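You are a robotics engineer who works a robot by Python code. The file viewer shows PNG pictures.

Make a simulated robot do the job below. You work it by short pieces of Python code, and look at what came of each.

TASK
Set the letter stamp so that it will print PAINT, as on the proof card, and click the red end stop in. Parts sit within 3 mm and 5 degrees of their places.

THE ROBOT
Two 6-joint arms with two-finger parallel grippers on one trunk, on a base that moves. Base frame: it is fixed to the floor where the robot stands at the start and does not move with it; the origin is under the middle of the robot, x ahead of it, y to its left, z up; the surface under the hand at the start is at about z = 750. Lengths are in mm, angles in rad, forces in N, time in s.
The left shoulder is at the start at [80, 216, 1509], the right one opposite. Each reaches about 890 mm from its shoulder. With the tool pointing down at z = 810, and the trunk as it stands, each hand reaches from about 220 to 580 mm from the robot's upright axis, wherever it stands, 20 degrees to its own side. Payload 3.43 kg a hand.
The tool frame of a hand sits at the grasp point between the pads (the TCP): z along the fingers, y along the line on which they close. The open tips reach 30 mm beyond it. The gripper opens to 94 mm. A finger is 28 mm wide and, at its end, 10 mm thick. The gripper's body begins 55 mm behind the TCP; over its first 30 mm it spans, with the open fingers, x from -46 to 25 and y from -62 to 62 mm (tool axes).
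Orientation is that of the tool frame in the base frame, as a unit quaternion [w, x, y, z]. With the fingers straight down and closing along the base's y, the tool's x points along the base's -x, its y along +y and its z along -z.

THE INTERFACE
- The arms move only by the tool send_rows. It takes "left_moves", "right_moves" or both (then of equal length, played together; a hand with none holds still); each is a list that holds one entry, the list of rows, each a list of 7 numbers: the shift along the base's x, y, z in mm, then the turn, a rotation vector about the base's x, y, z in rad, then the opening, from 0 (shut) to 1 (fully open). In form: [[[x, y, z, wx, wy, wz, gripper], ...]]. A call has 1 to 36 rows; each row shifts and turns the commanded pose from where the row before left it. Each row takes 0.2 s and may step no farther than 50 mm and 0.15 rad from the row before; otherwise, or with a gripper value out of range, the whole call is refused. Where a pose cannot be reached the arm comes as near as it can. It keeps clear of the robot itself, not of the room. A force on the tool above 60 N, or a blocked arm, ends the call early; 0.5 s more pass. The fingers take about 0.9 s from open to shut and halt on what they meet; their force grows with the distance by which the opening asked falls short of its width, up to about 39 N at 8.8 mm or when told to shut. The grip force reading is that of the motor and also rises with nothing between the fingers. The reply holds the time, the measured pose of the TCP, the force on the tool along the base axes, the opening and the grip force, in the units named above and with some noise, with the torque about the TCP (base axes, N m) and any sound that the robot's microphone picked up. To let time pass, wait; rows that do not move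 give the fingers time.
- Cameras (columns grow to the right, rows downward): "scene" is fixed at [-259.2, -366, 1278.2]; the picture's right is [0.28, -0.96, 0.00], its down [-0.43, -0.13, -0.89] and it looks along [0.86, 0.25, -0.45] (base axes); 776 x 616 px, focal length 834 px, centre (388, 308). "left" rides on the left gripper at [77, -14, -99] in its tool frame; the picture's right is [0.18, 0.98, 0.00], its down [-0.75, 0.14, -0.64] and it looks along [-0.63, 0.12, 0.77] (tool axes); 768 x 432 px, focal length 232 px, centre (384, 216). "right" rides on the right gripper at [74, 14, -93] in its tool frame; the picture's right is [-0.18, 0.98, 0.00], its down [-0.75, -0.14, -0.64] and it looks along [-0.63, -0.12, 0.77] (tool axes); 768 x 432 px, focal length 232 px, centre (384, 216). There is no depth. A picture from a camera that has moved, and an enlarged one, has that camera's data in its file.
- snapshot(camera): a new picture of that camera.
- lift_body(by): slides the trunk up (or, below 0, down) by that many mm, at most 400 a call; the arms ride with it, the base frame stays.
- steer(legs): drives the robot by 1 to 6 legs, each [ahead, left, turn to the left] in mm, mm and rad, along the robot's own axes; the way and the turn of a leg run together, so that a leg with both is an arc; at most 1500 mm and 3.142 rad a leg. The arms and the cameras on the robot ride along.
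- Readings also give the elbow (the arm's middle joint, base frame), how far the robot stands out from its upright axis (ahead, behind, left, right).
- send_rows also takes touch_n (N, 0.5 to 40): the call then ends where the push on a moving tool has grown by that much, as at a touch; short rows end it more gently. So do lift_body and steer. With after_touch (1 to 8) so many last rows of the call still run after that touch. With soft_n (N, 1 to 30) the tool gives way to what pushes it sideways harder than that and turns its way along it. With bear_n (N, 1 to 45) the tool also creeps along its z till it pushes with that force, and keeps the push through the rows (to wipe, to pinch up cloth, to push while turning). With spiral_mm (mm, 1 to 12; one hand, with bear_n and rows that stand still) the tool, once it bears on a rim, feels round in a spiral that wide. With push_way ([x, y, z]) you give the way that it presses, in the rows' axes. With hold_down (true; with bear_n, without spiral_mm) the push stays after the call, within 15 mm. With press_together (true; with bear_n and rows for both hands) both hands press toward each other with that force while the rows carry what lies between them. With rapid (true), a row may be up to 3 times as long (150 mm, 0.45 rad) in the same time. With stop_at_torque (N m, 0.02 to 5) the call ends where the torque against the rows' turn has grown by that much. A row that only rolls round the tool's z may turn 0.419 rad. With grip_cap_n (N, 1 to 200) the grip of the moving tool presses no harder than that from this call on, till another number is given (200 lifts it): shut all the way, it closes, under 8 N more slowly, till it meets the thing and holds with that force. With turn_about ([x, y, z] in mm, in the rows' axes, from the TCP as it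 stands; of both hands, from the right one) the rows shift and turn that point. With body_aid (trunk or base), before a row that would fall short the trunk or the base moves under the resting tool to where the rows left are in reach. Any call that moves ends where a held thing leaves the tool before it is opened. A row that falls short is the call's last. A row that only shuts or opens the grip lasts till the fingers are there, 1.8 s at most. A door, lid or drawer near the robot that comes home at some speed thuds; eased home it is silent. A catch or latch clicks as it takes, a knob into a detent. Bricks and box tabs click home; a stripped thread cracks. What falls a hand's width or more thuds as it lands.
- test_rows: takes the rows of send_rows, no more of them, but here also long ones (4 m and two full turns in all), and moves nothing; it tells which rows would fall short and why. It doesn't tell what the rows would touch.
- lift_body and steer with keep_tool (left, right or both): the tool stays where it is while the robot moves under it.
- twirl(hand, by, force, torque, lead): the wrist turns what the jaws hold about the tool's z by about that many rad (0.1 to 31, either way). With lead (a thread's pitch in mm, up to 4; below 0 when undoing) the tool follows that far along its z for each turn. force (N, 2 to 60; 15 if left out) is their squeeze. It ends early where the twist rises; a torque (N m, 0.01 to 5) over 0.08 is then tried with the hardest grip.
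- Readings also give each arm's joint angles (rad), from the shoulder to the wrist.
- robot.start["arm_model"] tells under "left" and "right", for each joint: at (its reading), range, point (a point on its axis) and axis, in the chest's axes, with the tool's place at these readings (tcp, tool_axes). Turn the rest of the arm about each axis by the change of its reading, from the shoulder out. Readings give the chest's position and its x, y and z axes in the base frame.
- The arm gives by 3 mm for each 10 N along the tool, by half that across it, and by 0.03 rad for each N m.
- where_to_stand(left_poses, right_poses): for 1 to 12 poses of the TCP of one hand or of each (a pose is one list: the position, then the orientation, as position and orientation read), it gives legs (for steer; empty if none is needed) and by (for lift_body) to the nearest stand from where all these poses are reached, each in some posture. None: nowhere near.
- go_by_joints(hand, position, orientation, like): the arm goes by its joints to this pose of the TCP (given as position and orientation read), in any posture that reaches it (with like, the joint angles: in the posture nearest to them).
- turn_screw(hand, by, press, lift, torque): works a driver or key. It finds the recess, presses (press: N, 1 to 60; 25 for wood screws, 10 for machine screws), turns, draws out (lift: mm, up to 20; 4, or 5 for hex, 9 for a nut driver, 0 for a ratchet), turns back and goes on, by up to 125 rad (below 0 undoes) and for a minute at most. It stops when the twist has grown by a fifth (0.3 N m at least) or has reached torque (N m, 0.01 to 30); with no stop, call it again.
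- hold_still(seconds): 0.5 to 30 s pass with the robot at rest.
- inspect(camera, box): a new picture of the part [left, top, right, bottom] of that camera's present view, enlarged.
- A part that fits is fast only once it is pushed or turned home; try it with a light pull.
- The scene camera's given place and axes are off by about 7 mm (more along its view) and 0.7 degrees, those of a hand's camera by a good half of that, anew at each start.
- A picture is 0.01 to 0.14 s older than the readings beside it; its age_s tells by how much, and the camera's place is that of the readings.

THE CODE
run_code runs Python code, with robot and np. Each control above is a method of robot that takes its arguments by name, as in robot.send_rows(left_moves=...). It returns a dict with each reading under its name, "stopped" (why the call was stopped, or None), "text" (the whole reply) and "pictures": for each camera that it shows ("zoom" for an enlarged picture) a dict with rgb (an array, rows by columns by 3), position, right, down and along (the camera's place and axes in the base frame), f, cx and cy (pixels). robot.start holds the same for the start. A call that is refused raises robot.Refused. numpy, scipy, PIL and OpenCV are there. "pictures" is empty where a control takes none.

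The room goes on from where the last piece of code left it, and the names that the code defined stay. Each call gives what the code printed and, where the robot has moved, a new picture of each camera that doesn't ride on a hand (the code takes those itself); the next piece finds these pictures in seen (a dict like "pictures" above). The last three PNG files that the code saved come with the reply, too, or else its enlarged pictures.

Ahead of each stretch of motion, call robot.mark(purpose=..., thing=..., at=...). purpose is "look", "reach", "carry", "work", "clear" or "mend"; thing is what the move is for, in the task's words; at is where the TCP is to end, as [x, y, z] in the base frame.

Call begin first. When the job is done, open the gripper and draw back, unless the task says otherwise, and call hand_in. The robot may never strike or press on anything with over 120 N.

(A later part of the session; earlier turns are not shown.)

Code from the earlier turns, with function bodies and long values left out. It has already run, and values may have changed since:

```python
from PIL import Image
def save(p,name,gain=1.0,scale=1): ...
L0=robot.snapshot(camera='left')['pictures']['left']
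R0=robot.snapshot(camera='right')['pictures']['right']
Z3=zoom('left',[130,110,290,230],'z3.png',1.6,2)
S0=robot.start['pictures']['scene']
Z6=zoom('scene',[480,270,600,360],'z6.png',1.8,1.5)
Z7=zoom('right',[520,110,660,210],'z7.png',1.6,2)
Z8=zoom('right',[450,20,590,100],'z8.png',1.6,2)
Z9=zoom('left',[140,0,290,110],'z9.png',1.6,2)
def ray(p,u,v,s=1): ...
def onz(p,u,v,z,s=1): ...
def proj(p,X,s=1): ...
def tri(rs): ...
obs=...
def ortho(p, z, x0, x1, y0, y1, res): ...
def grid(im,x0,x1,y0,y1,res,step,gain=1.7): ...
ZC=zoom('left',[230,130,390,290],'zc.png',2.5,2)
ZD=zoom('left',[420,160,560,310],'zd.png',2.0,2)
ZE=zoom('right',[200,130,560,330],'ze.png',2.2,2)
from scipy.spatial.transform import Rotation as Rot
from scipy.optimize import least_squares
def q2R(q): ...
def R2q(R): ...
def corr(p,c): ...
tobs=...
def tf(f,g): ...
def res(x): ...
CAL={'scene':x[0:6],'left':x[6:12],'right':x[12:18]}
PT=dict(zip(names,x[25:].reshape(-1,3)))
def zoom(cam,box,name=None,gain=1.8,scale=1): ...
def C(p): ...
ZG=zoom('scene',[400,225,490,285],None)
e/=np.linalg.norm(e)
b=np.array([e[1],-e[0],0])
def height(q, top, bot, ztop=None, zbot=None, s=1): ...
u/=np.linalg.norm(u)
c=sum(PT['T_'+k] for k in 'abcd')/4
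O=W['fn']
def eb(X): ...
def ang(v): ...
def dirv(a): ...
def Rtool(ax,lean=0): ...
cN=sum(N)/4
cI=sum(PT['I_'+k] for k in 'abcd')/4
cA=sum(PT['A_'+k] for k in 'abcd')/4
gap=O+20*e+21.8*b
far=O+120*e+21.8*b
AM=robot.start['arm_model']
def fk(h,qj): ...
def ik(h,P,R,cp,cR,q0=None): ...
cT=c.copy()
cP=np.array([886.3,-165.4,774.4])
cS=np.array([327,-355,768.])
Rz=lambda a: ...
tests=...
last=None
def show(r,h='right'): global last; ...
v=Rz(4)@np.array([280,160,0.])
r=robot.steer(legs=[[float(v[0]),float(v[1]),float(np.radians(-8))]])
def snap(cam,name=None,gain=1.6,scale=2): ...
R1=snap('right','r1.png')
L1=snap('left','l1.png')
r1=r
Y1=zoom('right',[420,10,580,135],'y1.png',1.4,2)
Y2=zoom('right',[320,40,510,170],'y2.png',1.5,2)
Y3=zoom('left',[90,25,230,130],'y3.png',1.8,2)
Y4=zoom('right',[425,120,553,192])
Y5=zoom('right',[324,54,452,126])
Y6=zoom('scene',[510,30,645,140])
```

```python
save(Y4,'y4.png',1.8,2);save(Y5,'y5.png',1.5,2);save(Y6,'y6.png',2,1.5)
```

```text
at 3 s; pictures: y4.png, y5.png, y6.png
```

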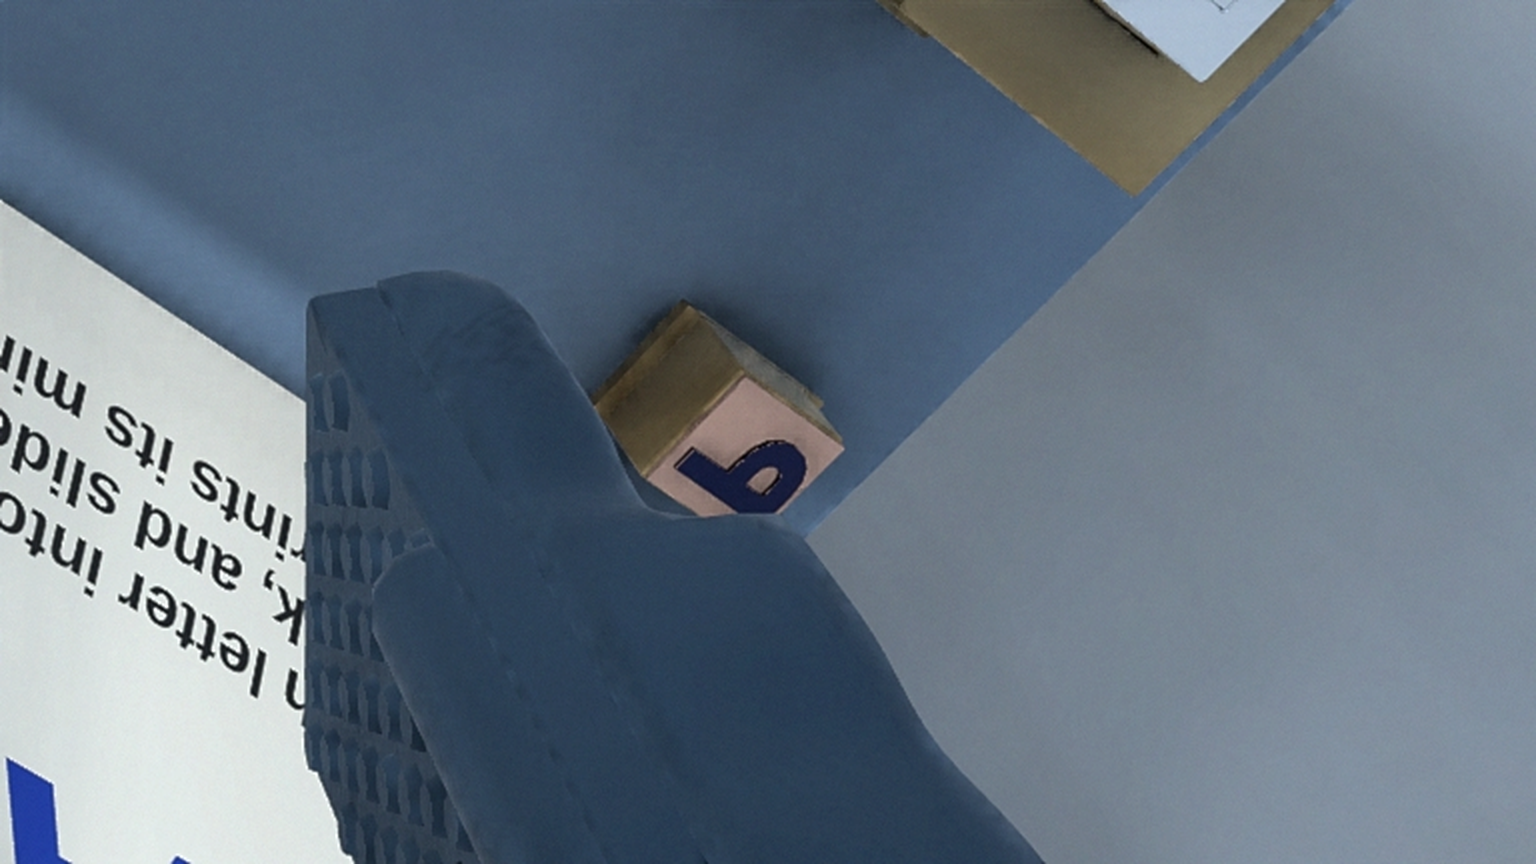

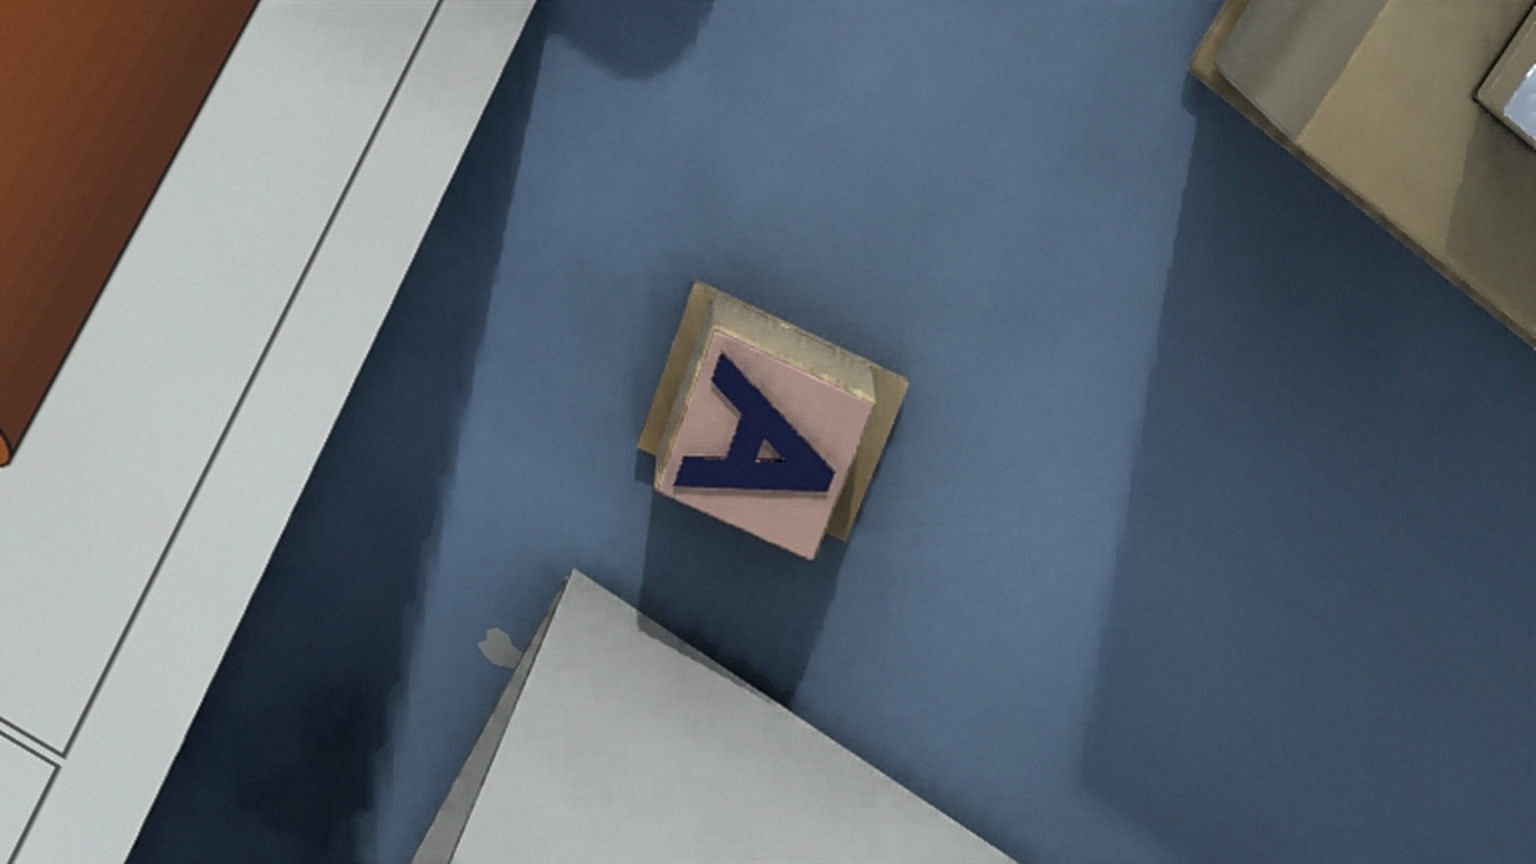

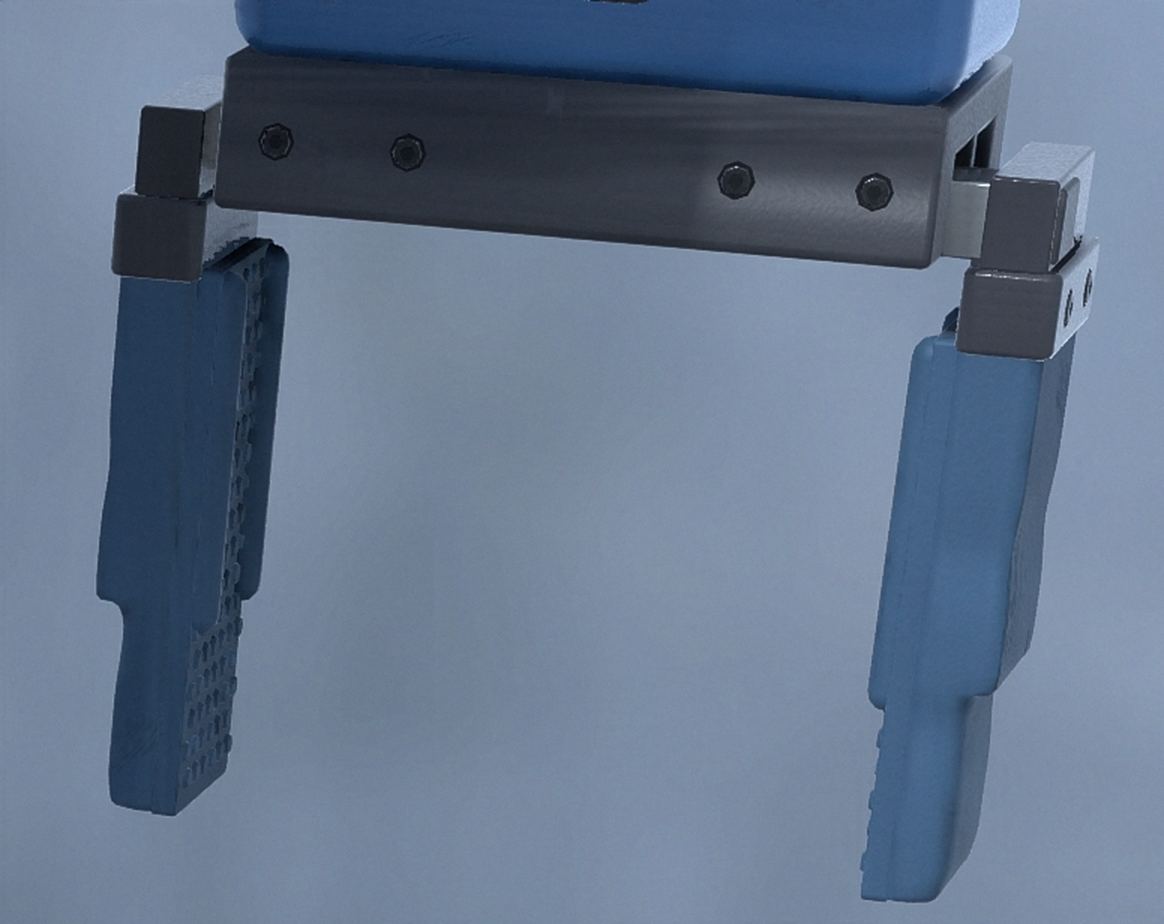

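```python
def pose(r,h='right'): return np.array(r[h+'_position']),q2R(r[h+'_orientation'])
for p,r_,h in((R0,robot.start,'right'),(R1,r1,'right'),(L0,robot.start,'left'),(L1,r1,'left')):
    P,R=pose(r_,h); print(R.T@(p['position']-P),np.round(R.T@p['along'],4).tolist(),np.round(R.T@p['right'],4).tolist())
for p in (L0,Z3,Z9,ZC,ZD): p['view']='L0'
for p in (R0,Z7,Z8,ZE): p['view']='R0'
for p in (R1,Y1,Y2,Y4,Y5): p['view']='R1'
for p in (L1,Y3): p['view']='L1'
q=C(Y1)
for k,v in {'fn':(609,85),'bn':(417,369),'ff':(1145,604),'bf':(942,807),'gfn':(601,156),'gbn':(467,348),'lfr':(729,279),'lft':(741,311),'lbr':(593,455),'lbt':(637,449),'lff':(1083,638),'gff':(1095,625),'lbf':(977,745),'gbf':(956,766)}.items(): print(k,eb(onz(q,*v,830.2,2)))
```

```text
[ 72.9  12.9 -92.3] [-0.6313, -0.1173, 0.7666] [-0.1832, 0.9831, -0.0003]
[ 74.52  13.88 -91.  ] [-0.6316, -0.1172, 0.7663] [-0.184, 0.983, -0.0013]
[  77.5   -14.8  -100.83] [-0.6316, 0.1155, 0.7666] [0.1839, 0.9829, 0.0035]
[ 75.67 -14.1  -99.2 ] [-0.6316, 0.1183, 0.7662] [0.1835, 0.983, -0.0006]
fn [  0.84   0.31 830.2 ]
bn [  1.03  43.96 830.2 ]
ff [139.57  -0.11 830.2 ]
bf [139.8  43.4 830.2]
gfn [  6.25   7.12 830.2 ]
gbn [  6.13  37.24 830.2 ]
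lfr [ 36.     7.22 830.2 ]
lft [ 41.14   9.13 830.2 ]
lbr [ 35.76  37.08 830.2 ]
lbt [ 41.58  32.34 830.2 ]
lff [135.19   9.5  830.2 ]
gff [135.04   6.96 830.2 ]
lbf [135.29  32.18 830.2 ]
gbf [135.28  36.88 830.2 ]
at 3 s; pictures: none, as the robot has not moved
```

```python
for k in('st_front_near','st_back_near','gap_fn','gap_bn'): obs.pop(k,None)
sobs=[]
def addS(p,s,d):
    for k,(u_,v_) in d.items(): sobs.append((k,p,u_,v_,s))
addS(Y1,2,{'fn':(609,85),'bn':(417,369),'ff':(1145,604),'bf':(942,807),'gfn':(601,156),'gbn':(467,348),'lfr':(729,279),'lft':(741,311),'lbr':(593,455),'lbt':(637,449),'lff':(1083,638),'gff':(1095,625),'lbf':(977,745),'gbf':(956,766)})
addS(ZG,2,{'fn':(937,961),'bn':(1459,867),'ff':(139,290),'bf':(623,213),'gfn':(984,917),'gbn':(1347,852),'lfr':(804,762),'lbr':(1159,702),'lbt':(1066,684),'lff':(277,296),'gff':(245,300),'lbf':(526,255),'gbf':(580,244)})
addS(Y3,2,{'ff':(656,117),'bf':(542,331),'gff':(596,122),'gbf':(521,271)})
addS(Z3,2,{'fn':(593,274),'bn':(476,364),'gfn':(596,311),'gbn':(513,371)})
addS(Z7,2,{'fn':(243,684),'gfn':(224,720)})
for k,px in zip('abcd',[(719,331),(662,493),(811,560),(872,404)]): obs['A_'+k].append((Y5,*px,2))
obs['P_a']=[(Y3,776,600,2),(Y4,745,376,2)]
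obs['P_b']=[(Y3,733,662,2),(Y4,648,479,2),(ZG,1318,604,2)]
obs['P_c']=[(Y3,846,749,2),(ZG,1203,515,2)]
obs['P_d']=[(Y3,886,690,2),(Y4,843,447,2)]
obs['card_bl']=[(Y3,912,828,2),(ZG,1359,635,2)]
obs['card_tl']=[(L1,166,391,2),(L0,366,574,2),(S0,534,158,1)]
obs['big_bl']=[(Z6,648,741,1.5),(Y2,470,73,2),(ZE,1044,192,2)]
HPv={'L0':pose(robot.start,'left'),'R0':pose(robot.start),'R1':pose(r1),'L1':pose(r1,'left')}
tobs=[(('L0' if t[0]=='left' else 'R0'),)+t[1:] for t in tobs]
tobs+=[('R1',('scr',1,0),Y6,276,141,1.5),('R1',('scr',1,1),Y6,408,152,1.5),('R1',('scr',-1,1),Y6,736,180,1.5),('R1',('scr',-1,0),Y6,875,192,1.5),('R1',('tip',1,1),Y6,176,817,1.5),('R1',('tip',1,-1),Y6,861,899,1.5),('R1',('tip',-1,1),Y6,227,768,1.5)]
VP={'L0':L0,'R0':R0,'R1':R1,'L1':L1}
NOM={'right':(np.array([74,14,-93.]),np.array([[-0.1835,0.983,0],[-0.7534,-0.1406,-0.6423],[-0.6314,-0.1179,0.7664]]).T),'left':(np.array([77,-14,-99.]),np.array([[0.1835,0.983,0],[-0.7534,0.1406,-0.6423],[-0.6314,0.1179,0.7664]]).T)}
def orth(M): U,_,Vt=np.linalg.svd(M); return U@Vt
def toolpose(p):
    t,M=NOM[p['cam']]; R=orth(np.stack([p['right'],p['down'],p['along']],1))@orth(M).T
    return p['position']-R@t,R
def camat(p,P,R,c):
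    t,M=NOM[p['cam']]; q=dict(p); q['position']=P+R@t; q['right'],q['down'],q['along']=(R@orth(M)).T; return corr(q,c)
def smodel(d):
    L,Wd,l,w,r,t,f,bk=d
    return {'fn':(-L,-Wd),'bn':(-L,Wd),'ff':(L,-Wd),'bf':(L,Wd),'gfn':(-l,-w),'gbn':(-l,w),'gff':(l,-w),'gbf':(l,w),'lfr':(r,-w),'lbr':(r,w),'lft':(t,f),'lbt':(t,bk),'lff':(l,f),'lbf':(l,bk)}
def sworld(sp,ee,bb,dz=0): return sp[:3]+ee*dirv(sp[3])+bb*dirv(sp[3]-90)+[0,0,dz]
def bundle():
    global CAL,PT,SP,SD,VW,TG
    names=list(obs); vs=list(VP); nv=len(vs)
    base={}
    for v_ in vs:
        P2,R2=toolpose(VP[v_]); base[v_]=((P2+HPv[v_][0])/2,orth(R2+HPv[v_][1]))
    def unpack(x):
        Cc={'scene':x[0:6],'left':x[6:12],'right':x[12:18]}; dv=x[37:37+6*nv].reshape(-1,6)
        V={v_:(base[v_][0]+d[:3],Rot.from_rotvec(d[3:]).as_matrix()@base[v_][1]) for v_,d in zip(vs,dv)}
        return Cc,x[18:25],x[25:29],x[29:37],dv,V,x[37+6*nv:].reshape(-1,3)
    def res(x):
        Cc,g,sp,sd,dv,V,P=unpack(x); r=[]; cache={}
        def Q(p):
            k=p.get('view','scene')
            if k not in cache: cache[k]=corr(p,Cc['scene']) if p['cam']=='scene' else camat(p,*V[k],Cc[p['cam']])
            q=dict(cache[k]); q['f'],q['cx'],q['cy']=p['f'],p['cx'],p['cy']; return q
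        r+=list(Cc['scene'][:3]/[5,5,12])+list(Cc['scene'][3:]/0.012)
        for h in('left','right'): r+=list(Cc[h][:3]/[4,4,10])+list(Cc[h][3:]/0.007)
        r+=[(g[2]-30)/0.5,(g[1]-47)/1.5]+list((dv/[.5,.5,.5,.001,.001,.001]).ravel())
        for v_,f,p,u_,w_,s in tobs: r+=list((proj(Q(p),V[v_][0]+V[v_][1]@tf(f,g),s)-[u_,w_])/(1.2 if f[0]=='scr' else 3))
        for n,X in zip(names,P):
            for p,u_,w_,s in obs[n]: r+=list((proj(Q(p),X,s)-[u_,w_])/1.5)
        m=smodel(sd)
        for k,p,u_,w_,s in sobs: r+=list((proj(Q(p),sworld(sp,*m[k]),s)-[u_,w_])/1.5)
        return np.array(r)
    x0=np.r_[CAL['scene'],CAL['left'],CAL['right'],[13.7,47.8,30,24.4,39.1,21.5,-64],O+70*e+21.8*b,39.6,[69.5,21.75,64.4,15.1,-34.4,-29,-12.5,10.3],np.zeros(6*nv),np.concatenate([tri([ray(C(o[0]),*o[1:]) for o in obs[n]])[0] for n in names])]
    sol=least_squares(res,x0,loss='soft_l1',x_scale='jac',max_nfev=40)
    CAL,TG,SP,SD,dv,VW,P=unpack(sol.x); PT=dict(zip(names,P))
    for k,c_ in CAL.items(): print(k,c_[:3],np.degrees(c_[3:]))
    print('tool',TG,'rms',np.sqrt(np.mean(sol.fun**2)),np.abs(sol.fun).max(),'\nstamp',SP,SD); print(dict(zip(vs,dv*[1,1,1,1e3,1e3,1e3])))
bundle()
for k,v in PT.items(): print(k,v,eb(v))
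```

```text
scene [0.33 1.76 0.61] [-0.49  0.38 -0.3 ]
left [-2.83 -0.11 -8.33] [-0.05  0.24  0.01]
right [  2.88   6.22 -16.43] [-0.    0.04 -0.36]
tool [ 13.78  47.83  30.05  24.41  39.32  21.56 -64.12] rms 0.6391592221207347 3.0892445662279897 
stamp [ 752.27 -156.84  829.96   39.69] [ 69.64  21.91  64.5   15.14 -34.87 -29.14 -12.41  10.32]
{'L0': array([ 0.05,  0.02, -0.49,  0.12, -0.24,  0.28]), 'R0': array([ 0.31, -0.19,  0.31,  0.35, -0.52,  0.07]), 'R1': array([-0.2 ,  0.05,  0.28,  0.23,  0.47, -0.62]), 'L1': array([-0.13,  0.12, -0.15,  0.33,  0.19, -0.29])}
base_front_near [ 664.19 -182.44  752.07] [-13.29 -13.3  752.07]
I_a [ 603.7  -147.39  773.3 ] [-37.48 -78.89 773.3 ]
I_b [ 604.8  -168.2   773.82] [-49.91 -62.17 773.82]
I_c [ 623.42 -167.01  773.97] [-34.82 -51.2  773.97]
I_d [ 622.37 -146.2   773.87] [-22.35 -67.89 773.87]
T_b [ 506.92 -173.84  774.12] [-128.87 -120.29  774.12]
T_c [ 524.46 -166.41  773.9 ] [-110.62 -114.82  773.9 ]
T_d [ 516.1  -147.53  774.11] [-105.   -134.69  774.11]
T_a [ 499.13 -154.66  773.7 ] [-122.62 -140.03  773.7 ]
L_a [658.92 -98.47 773.97] [ 36.26 -81.31 773.97]
L_b [ 672.33 -114.34  773.92] [ 36.45 -60.53 773.92]
L_c [ 686.97 -102.58  773.89] [ 55.22 -60.24 773.89]
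L_d [673.18 -86.85 774.3 ] [ 54.65 -81.14 774.3 ]
N_a [688.44   6.63 773.76] [ 126.06 -143.37  773.76]
N_b [694.78 -13.4  774.23] [ 118.16 -123.9   774.23]
T_foot_b [ 508.69 -179.48  753.55] [-131.1  -114.83  753.55]
T_foot_c [ 527.08 -171.56  753.56] [-111.9  -109.18  753.56]
A_a [ 715.58 -300.63  774.08] [-49.15 110.49 774.08]
A_b [ 730.11 -312.93  774.07] [-45.82 129.23 774.07]
A_c [ 743.3  -297.4   774.05] [-25.75 125.69 774.05]
A_d [ 728.78 -285.21  774.14] [-29.15 107.04 774.14]
P_a [ 873.   -163.5   773.15] [159.55 105.39 773.15]
P_b [ 884.91 -177.98  773.87] [159.48 124.14 773.87]
P_c [ 901.01 -164.57  773.98] [180.43 124.1  773.98]
P_d [ 888.82 -150.39  773.56] [180.1  105.4  773.56]
card_bl [ 923.7  -175.5   754.36] [190.92 146.99 754.36]
card_tl [ 978.08 -241.67  901.72] [190.56 232.64 901.72]
big_bl [ 676.64 -308.52  754.73] [-84.17  91.71 754.73]
at 3 s; pictures: none, as the robot has not moved
```

```python
O0=O.copy(); O=SP[:3].copy(); AE=SP[3]; e=dirv(AE); b=dirv(AE-90); ZT=SP[2]
def W3(ee,bb,z): X=O+ee*e+bb*b; X[2]=z; return X
def letter(n):
    a_,b_,c_,d_=[PT[n+'_'+k] for k in 'abcd']; cc=(a_+b_+c_+d_)/4
    v1=b_-a_+c_-d_; v2=c_-b_+d_-a_; a1=ang(v1+Rz(-90)@v2)
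    return cc,(a1 if n in 'TI' else a1+90)
LET={n:letter(n) for n in 'TIAP'}; print(LET)
P,R=VW['R1']; CMD=np.r_[P,ang(R[:,0]),0,1.0]   # x y z yaw lean grip
def plan(wps,blend=30,v=40,w=0.135,start=None,ramp=2):
    pts=[np.array(CMD if start is None else start,float)]+[np.array(p,float) for p in wps]
    bl=blend if hasattr(blend,'__len__') else [blend]*len(pts)
    D=[pts[0]]
    def line(a,b_): D.extend(a+(b_-a)*t for t in np.linspace(0,1,40)[1:])
    for i in range(1,len(pts)-1):
        l0=np.linalg.norm((pts[i]-pts[i-1])[:3])+1e-9; l1=np.linalg.norm((pts[i+1]-pts[i])[:3])+1e-9
        A=pts[i]+(pts[i-1]-pts[i])*min(.5 if i>1 else .9,bl[i-1]/l0); B=pts[i]+(pts[i+1]-pts[i])*min(.5 if i<len(pts)-2 else .9,bl[i-1]/l1)
        line(D[-1],A); D.extend((1-t)**2*A+2*t*(1-t)*pts[i]+t*t*B for t in np.linspace(0,1,30)[1:])
    line(D[-1],pts[-1]); D=np.array(D); d=np.diff(D,axis=0)
    s=np.r_[0,np.cumsum(np.maximum(np.linalg.norm(d[:,:3],axis=1)/v,np.radians(np.hypot(d[:,3],d[:,4]))/w)+1e-9)]
    n=1
    while True:
        k=np.arange(n); sp=np.minimum(1,np.minimum(k+1,n-k)/(ramp+1))
        if sp.sum()>=s[-1]: break
        n+=1
    ss=np.r_[0,np.cumsum(sp)]/sp.sum()*s[-1]
    return np.stack([np.interp(ss,s,D[:,j]) for j in range(6)],1)
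def torows(Q):
    return [[float(x) for x in np.r_[b_[:3]-a[:3],Rot.from_matrix(Rtool(b_[3],b_[4])@Rtool(a[3],a[4]).T).as_rotvec(),np.clip(b_[5],0,1)]] for a,b_ in zip(Q[:-1],Q[1:])]
def run(Q,**kw):
    global CMD
    rows=torows(Q); assert len(rows)<=36,len(rows)
    r=robot.send_rows(right_moves=[rows],**kw); show(r); CMD=Q[-1].copy()
    print('  rows',len(rows),'meas-cmd',np.array(r['right_position'])-CMD[:3],'chest z',r['chest position'][2],'q',r['right_joint angles'])
    return r
def test(Q): print(len(Q)-1,robot.test_rows(right_moves=[torows(Q)])['text'])
def WP(P,z,yaw,g,lean=0): return np.array([P[0],P[1],z,yaw,lean,g],float)
cT,aT=LET['T']; yT=aT+270; gT=cT-4*dirv(yT)
Q=plan([WP(gT+[60,-40,0],1030,yT-6,0.55),WP(gT,975,yT,0.42)],blend=70); test(Q)
robot.mark(purpose='reach',thing='letter T',at=[float(gT[0]),float(gT[1]),837])
r=run(Q)
if not r['stopped'] and np.linalg.norm(np.array(r['right_position'])-CMD[:3])<5:
    r=robot.lift_body(by=-138); show(r); CMD[2]-=138
    R2=snap('right','r2.png'); r2=r
```

```text
{'T': (array([ 511.65, -160.61,  773.96]), np.float64(-67.05961425455669)), 'I': (array([ 613.57, -157.2 ,  773.74]), np.float64(-86.70929633173633)), 'A': (array([ 729.44, -299.04,  774.09]), np.float64(49.699519082133634)), 'P': (array([ 886.93, -164.11,  773.64]), np.float64(39.87935864346101))}
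9 every row is in reach
t 5.8 stopped None P [ 515.  -159.7  974.8] eb [-184.41 -149.32  974.8 ] yaw -157.04 z [0.004, 0.003, -1.0] F [0.2, -0.5, -0.5] M [-0.03, 0.02, 0.01] grip 38.7 0.0
  >> right joints allow a turn about the tool's z of: [3.84, -2.094]
  rows 9 meas-cmd [-0.34 -0.65 -0.2 ] chest z 1507.5 q [0.344, -0.41, 0.0, 2.155, 0.003, -1.745, -0.883]
t 8.1 stopped None P [ 515.2 -160.   839.1] eb [-184.45 -148.96  839.1 ] yaw -157.16 z [0.002, 0.0, -1.0] F [-0.2, -0.4, -0.3] M [0.01, 0.01, 0.0] grip 38.7 0.0
at 8 s; pictures: scene, r2.png
```

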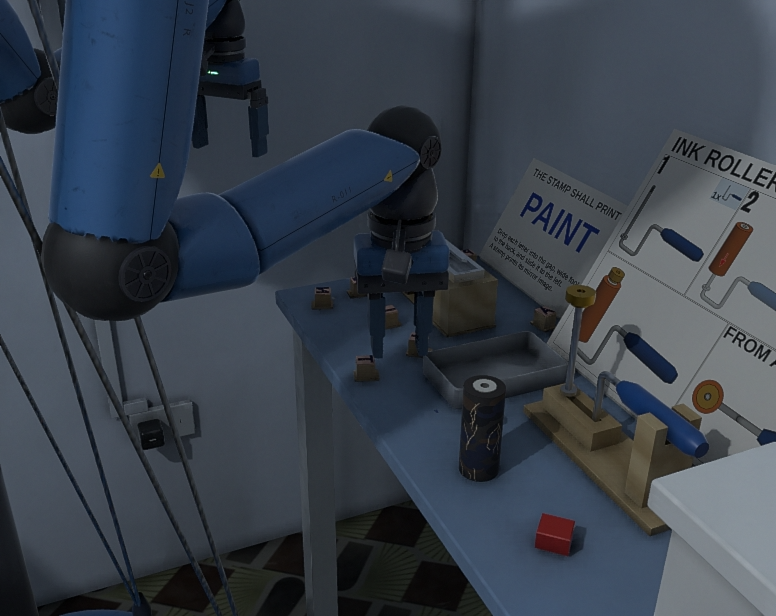

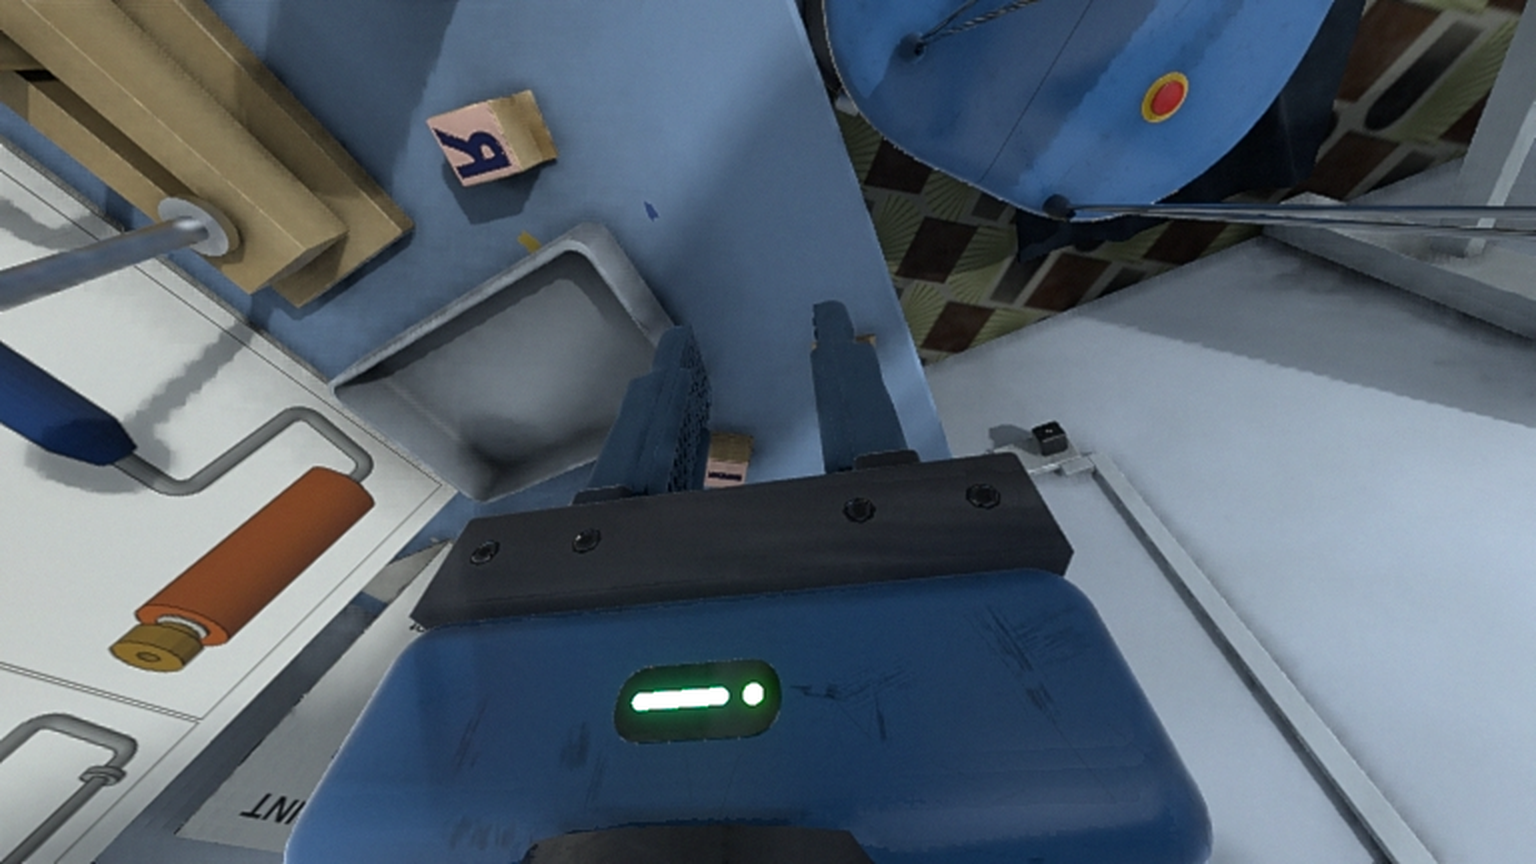

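```python
X1=zoom('scene',[310,310,440,413],'x1.png',2.2,1.5)
X2=zoom('right',[330,140,458,250],'x2.png',1.8,2)
S2=snap('scene')
a1=S0['rgb'][220:580,260:620]; a2=S2['rgb'][220:580,260:620]
Image.fromarray(np.clip(np.hstack([a1,a2])*1.8,0,255).astype(np.uint8)).resize((1800,900),Image.LANCZOS).save('cmp.png')
print(r['text'])
```

```text
time: 8.1
left_position: [847.1, 196.9, 940.3]
left_orientation: [0.0, 0.07, 0.998, 0.0]
left_contact_force: [0.4, 0.1, -0.6]
left_moment: [-0.04, 0.0, 0.01]
left_grip_width: 93.9
left_finger_force: 0.0
left_joint angles: [-0.211, 0.414, 0.0, 1.564, 0.0, -1.979, 0.211]
left_elbow: [557.6, 301.3, 1056.0]
right_position: [515.2, -160.0, 839.1]
right_orientation: [0.001, -0.198, 0.98, 0.0]
right_contact_force: [-0.2, -0.4, -0.3]
right_moment: [0.01, 0.01, 0.0]
right_grip_width: 38.7
right_finger_force: 0.0
right_joint angles: [0.342, -0.41, 0.0, 2.159, 0.002, -1.747, -0.881]
right_elbow: [234.0, -12.4, 1025.1]
trunk travel left (down, up): [-702.0, 138.0]
robot x, y, heading: [278.4, 164.5, -0.138]
stands out: [602.0, 356.0, 357.0, 368.0]
chest position: [281.0, 161.9, 1371.5]
chest axes: [[0.9902, -0.1393, 0.0], [0.1393, 0.9902, 0.0], [0.0, 0.0, 1.0]]
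at 8 s; pictures: x1.png, x2.png, cmp.png
```

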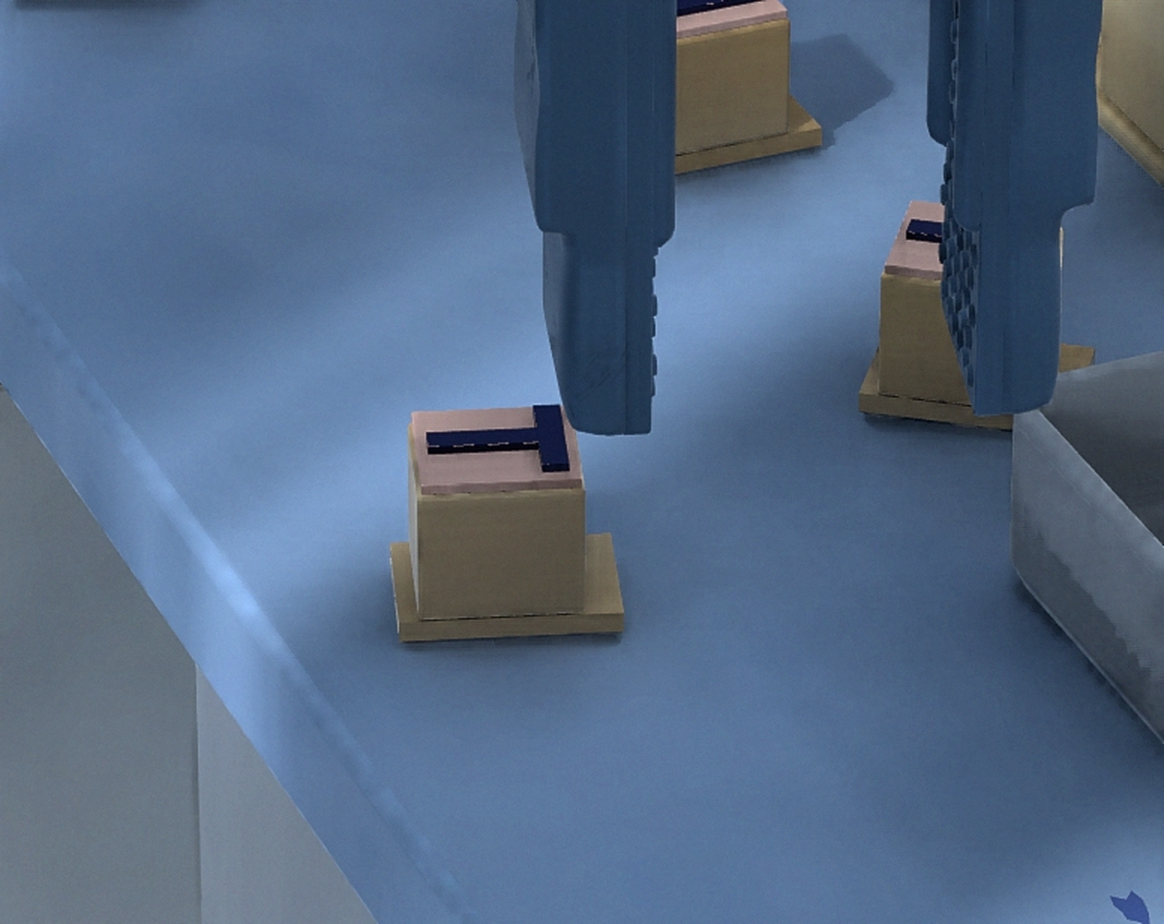

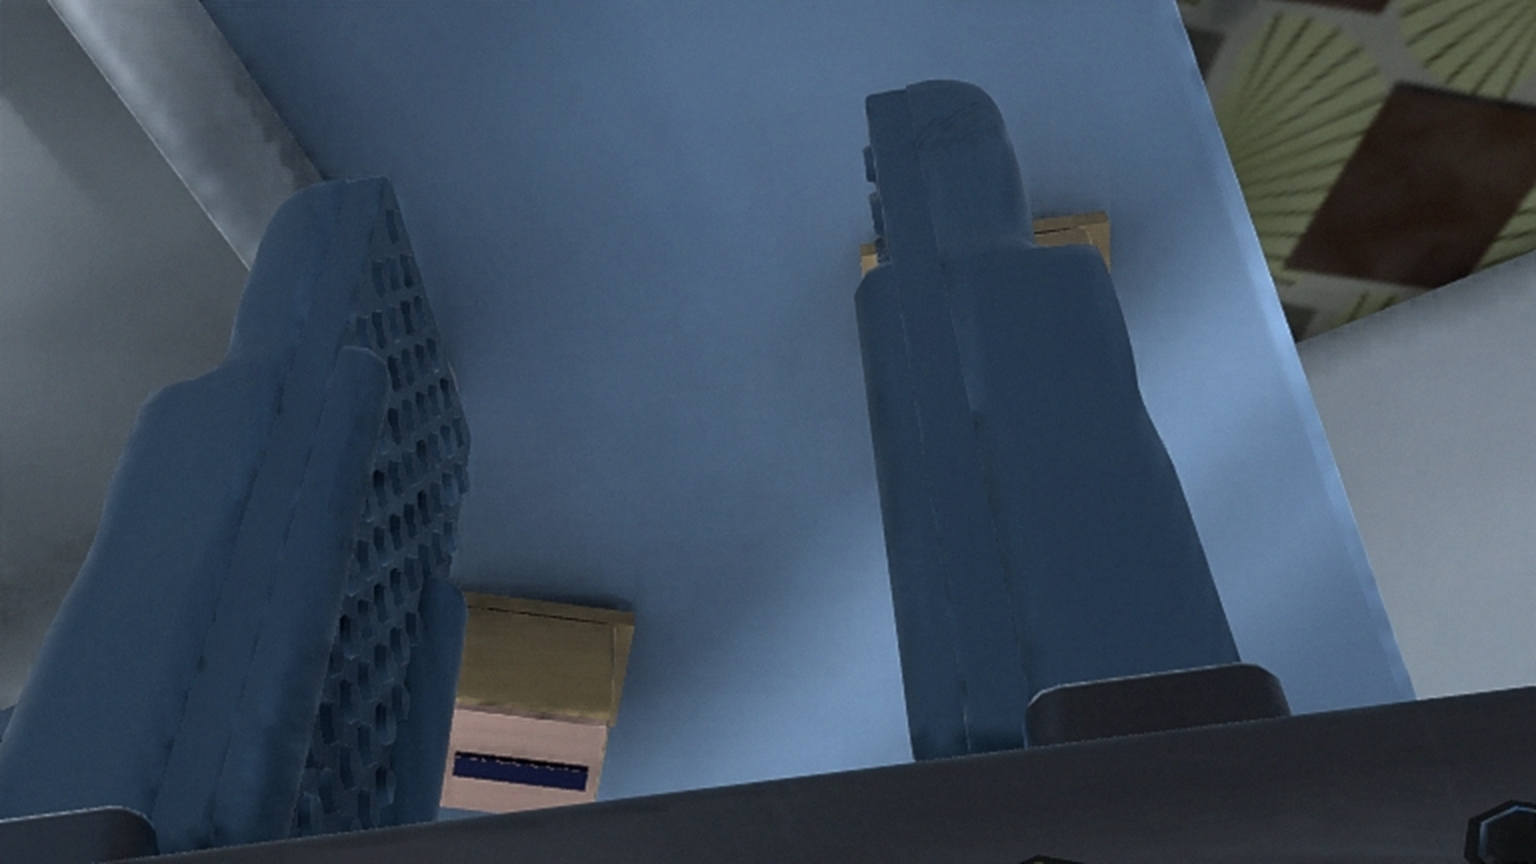

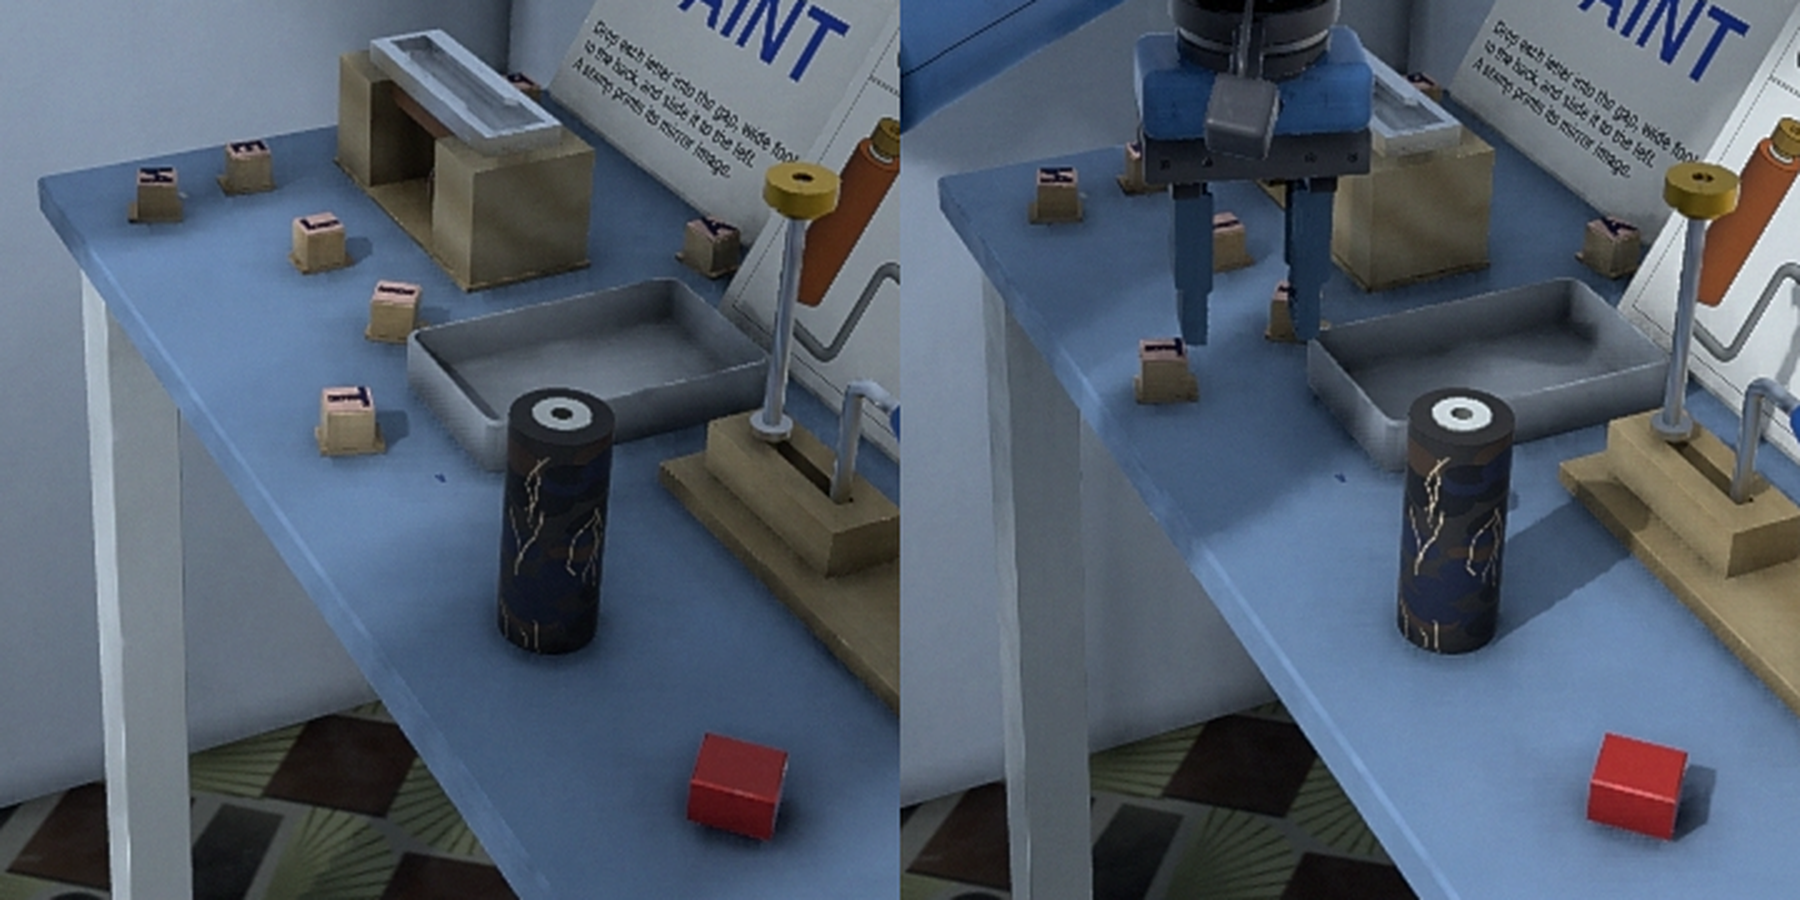

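```python
q=C(X1)
for k,px in zip('abcd',[(421,486),(581,480),(571,405),(412,412)]): PT['T_'+k]=onz(q,*px,774,1.5)
cT,aT=letter('T'); print(cT,aT,eb(cT))
F=[onz(q,*px,753.5,1.5) for px in [(399,623),(624,614),(611,534),(391,545)]]; print(F,ang(F[1]-F[0]+F[2]-F[3]))
print('hand cam',onz(C(X2),1108,211,750.5,2),onz(C(X2),861,245,750.5,2), 'I_a',onz(C(X2),608,728,774,2),PT['I_a'])
X3=zoom('scene',[340,235,470,338],'x3.png',2.2,1.5)
P,R=pose(r2); print([proj(C(X3),P+R@tf(('scr',s_,k),TG),1.5) for s_,k in((1,0),(1,1),(-1,1),(-1,0))]); print(toolpose(R2)[0],CMD)
```

```text
[ 542.23 -111.1   774.  ] -68.66430760037593 [-132.43 -169.33  774.  ]
[array([ 528.12, -102.11,  753.5 ]), array([ 538.76, -129.65,  753.5 ]), array([ 557.43, -122.26,  753.5 ]), array([546.26, -95.04, 753.5 ])] -68.29272483181363
hand cam [ 527.25 -100.73  750.5 ] [ 538.22 -128.4   750.5 ] I_a [ 602.88 -146.35  774.  ] [ 603.7  -147.39  773.3 ]
[array([236.38, 456.01]), array([390.09, 449.17]), array([760.58, 432.68]), array([911.98, 425.94])]
[ 515.08 -157.89  838.73] [ 515.34 -159.05  837.    202.94    0.      0.42]
at 8 s; pictures: x3.png
```

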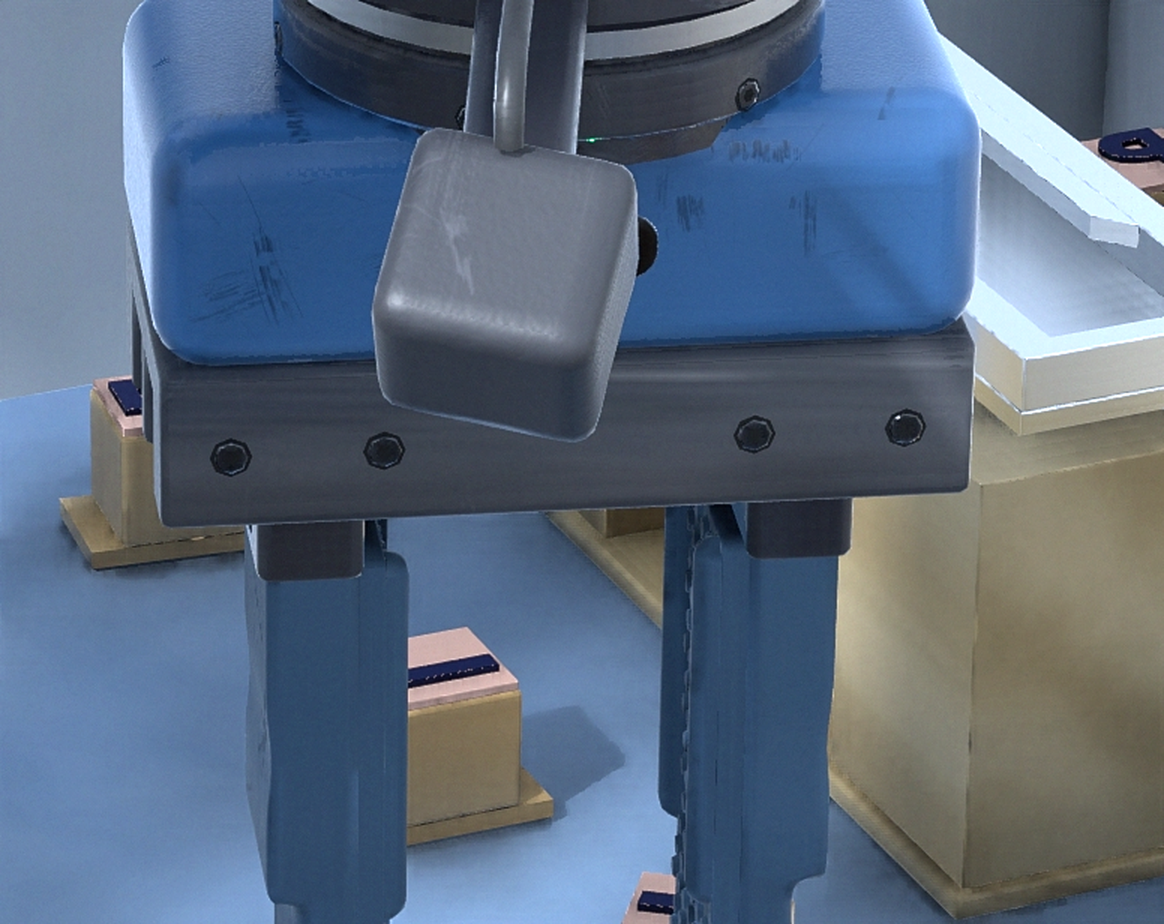

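```python
for p in (R2,X2): p['view']='R2'
VP['R2']=R2; HPv['R2']=pose(r2)
tobs+=[('R2',('scr',1,0),X3,230,457,1.5),('R2',('scr',1,1),X3,383,451,1.5),('R2',('scr',-1,1),X3,754,434,1.5),('R2',('scr',-1,0),X3,905,427,1.5)]
CMD[2]=838.8
yT=-68.5+270; gT=cT-4*dirv(yT); ZGR=791.2
Q=plan([WP(gT,825,yT,0.42),WP(gT,ZGR,yT,0.42)],blend=15,v=25)
robot.mark(purpose='reach',thing='letter T',at=[float(gT[0]),float(gT[1]),ZGR])
r=run(Q)
def look(X,tag='',gs=2.0,gh=1.7,hb=(320,150,448,222)):
    uv=proj(C(S0),X); a_=zoom('scene',[uv[0]-65,uv[1]-51,uv[0]+65,uv[1]+51],'a%s.png'%tag,gs,1.5)
    b_=zoom('right',hb,'b%s.png'%tag,gh,2); return a_,b_
A1,B1=look(cT)
```

```text
t 9.7 stopped None P [ 544.5 -110.1  790.1] eb [-130.04 -168.65  790.1 ] yaw -158.68 z [-0.006, -0.003, -1.0] F [1.0, -0.7, 0.6] M [-0.01, -0.02, 0.01] grip 38.7 0.0
  >> right joints allow a turn about the tool's z of: [3.491, -2.269]
  rows 6 meas-cmd [-1.45 -0.46 -1.1 ] chest z 1371.4 q [0.07, -0.374, 0.0, 1.983, -0.003, -1.611, -0.581]
at 10 s; pictures: scene, a.png, b.png
```

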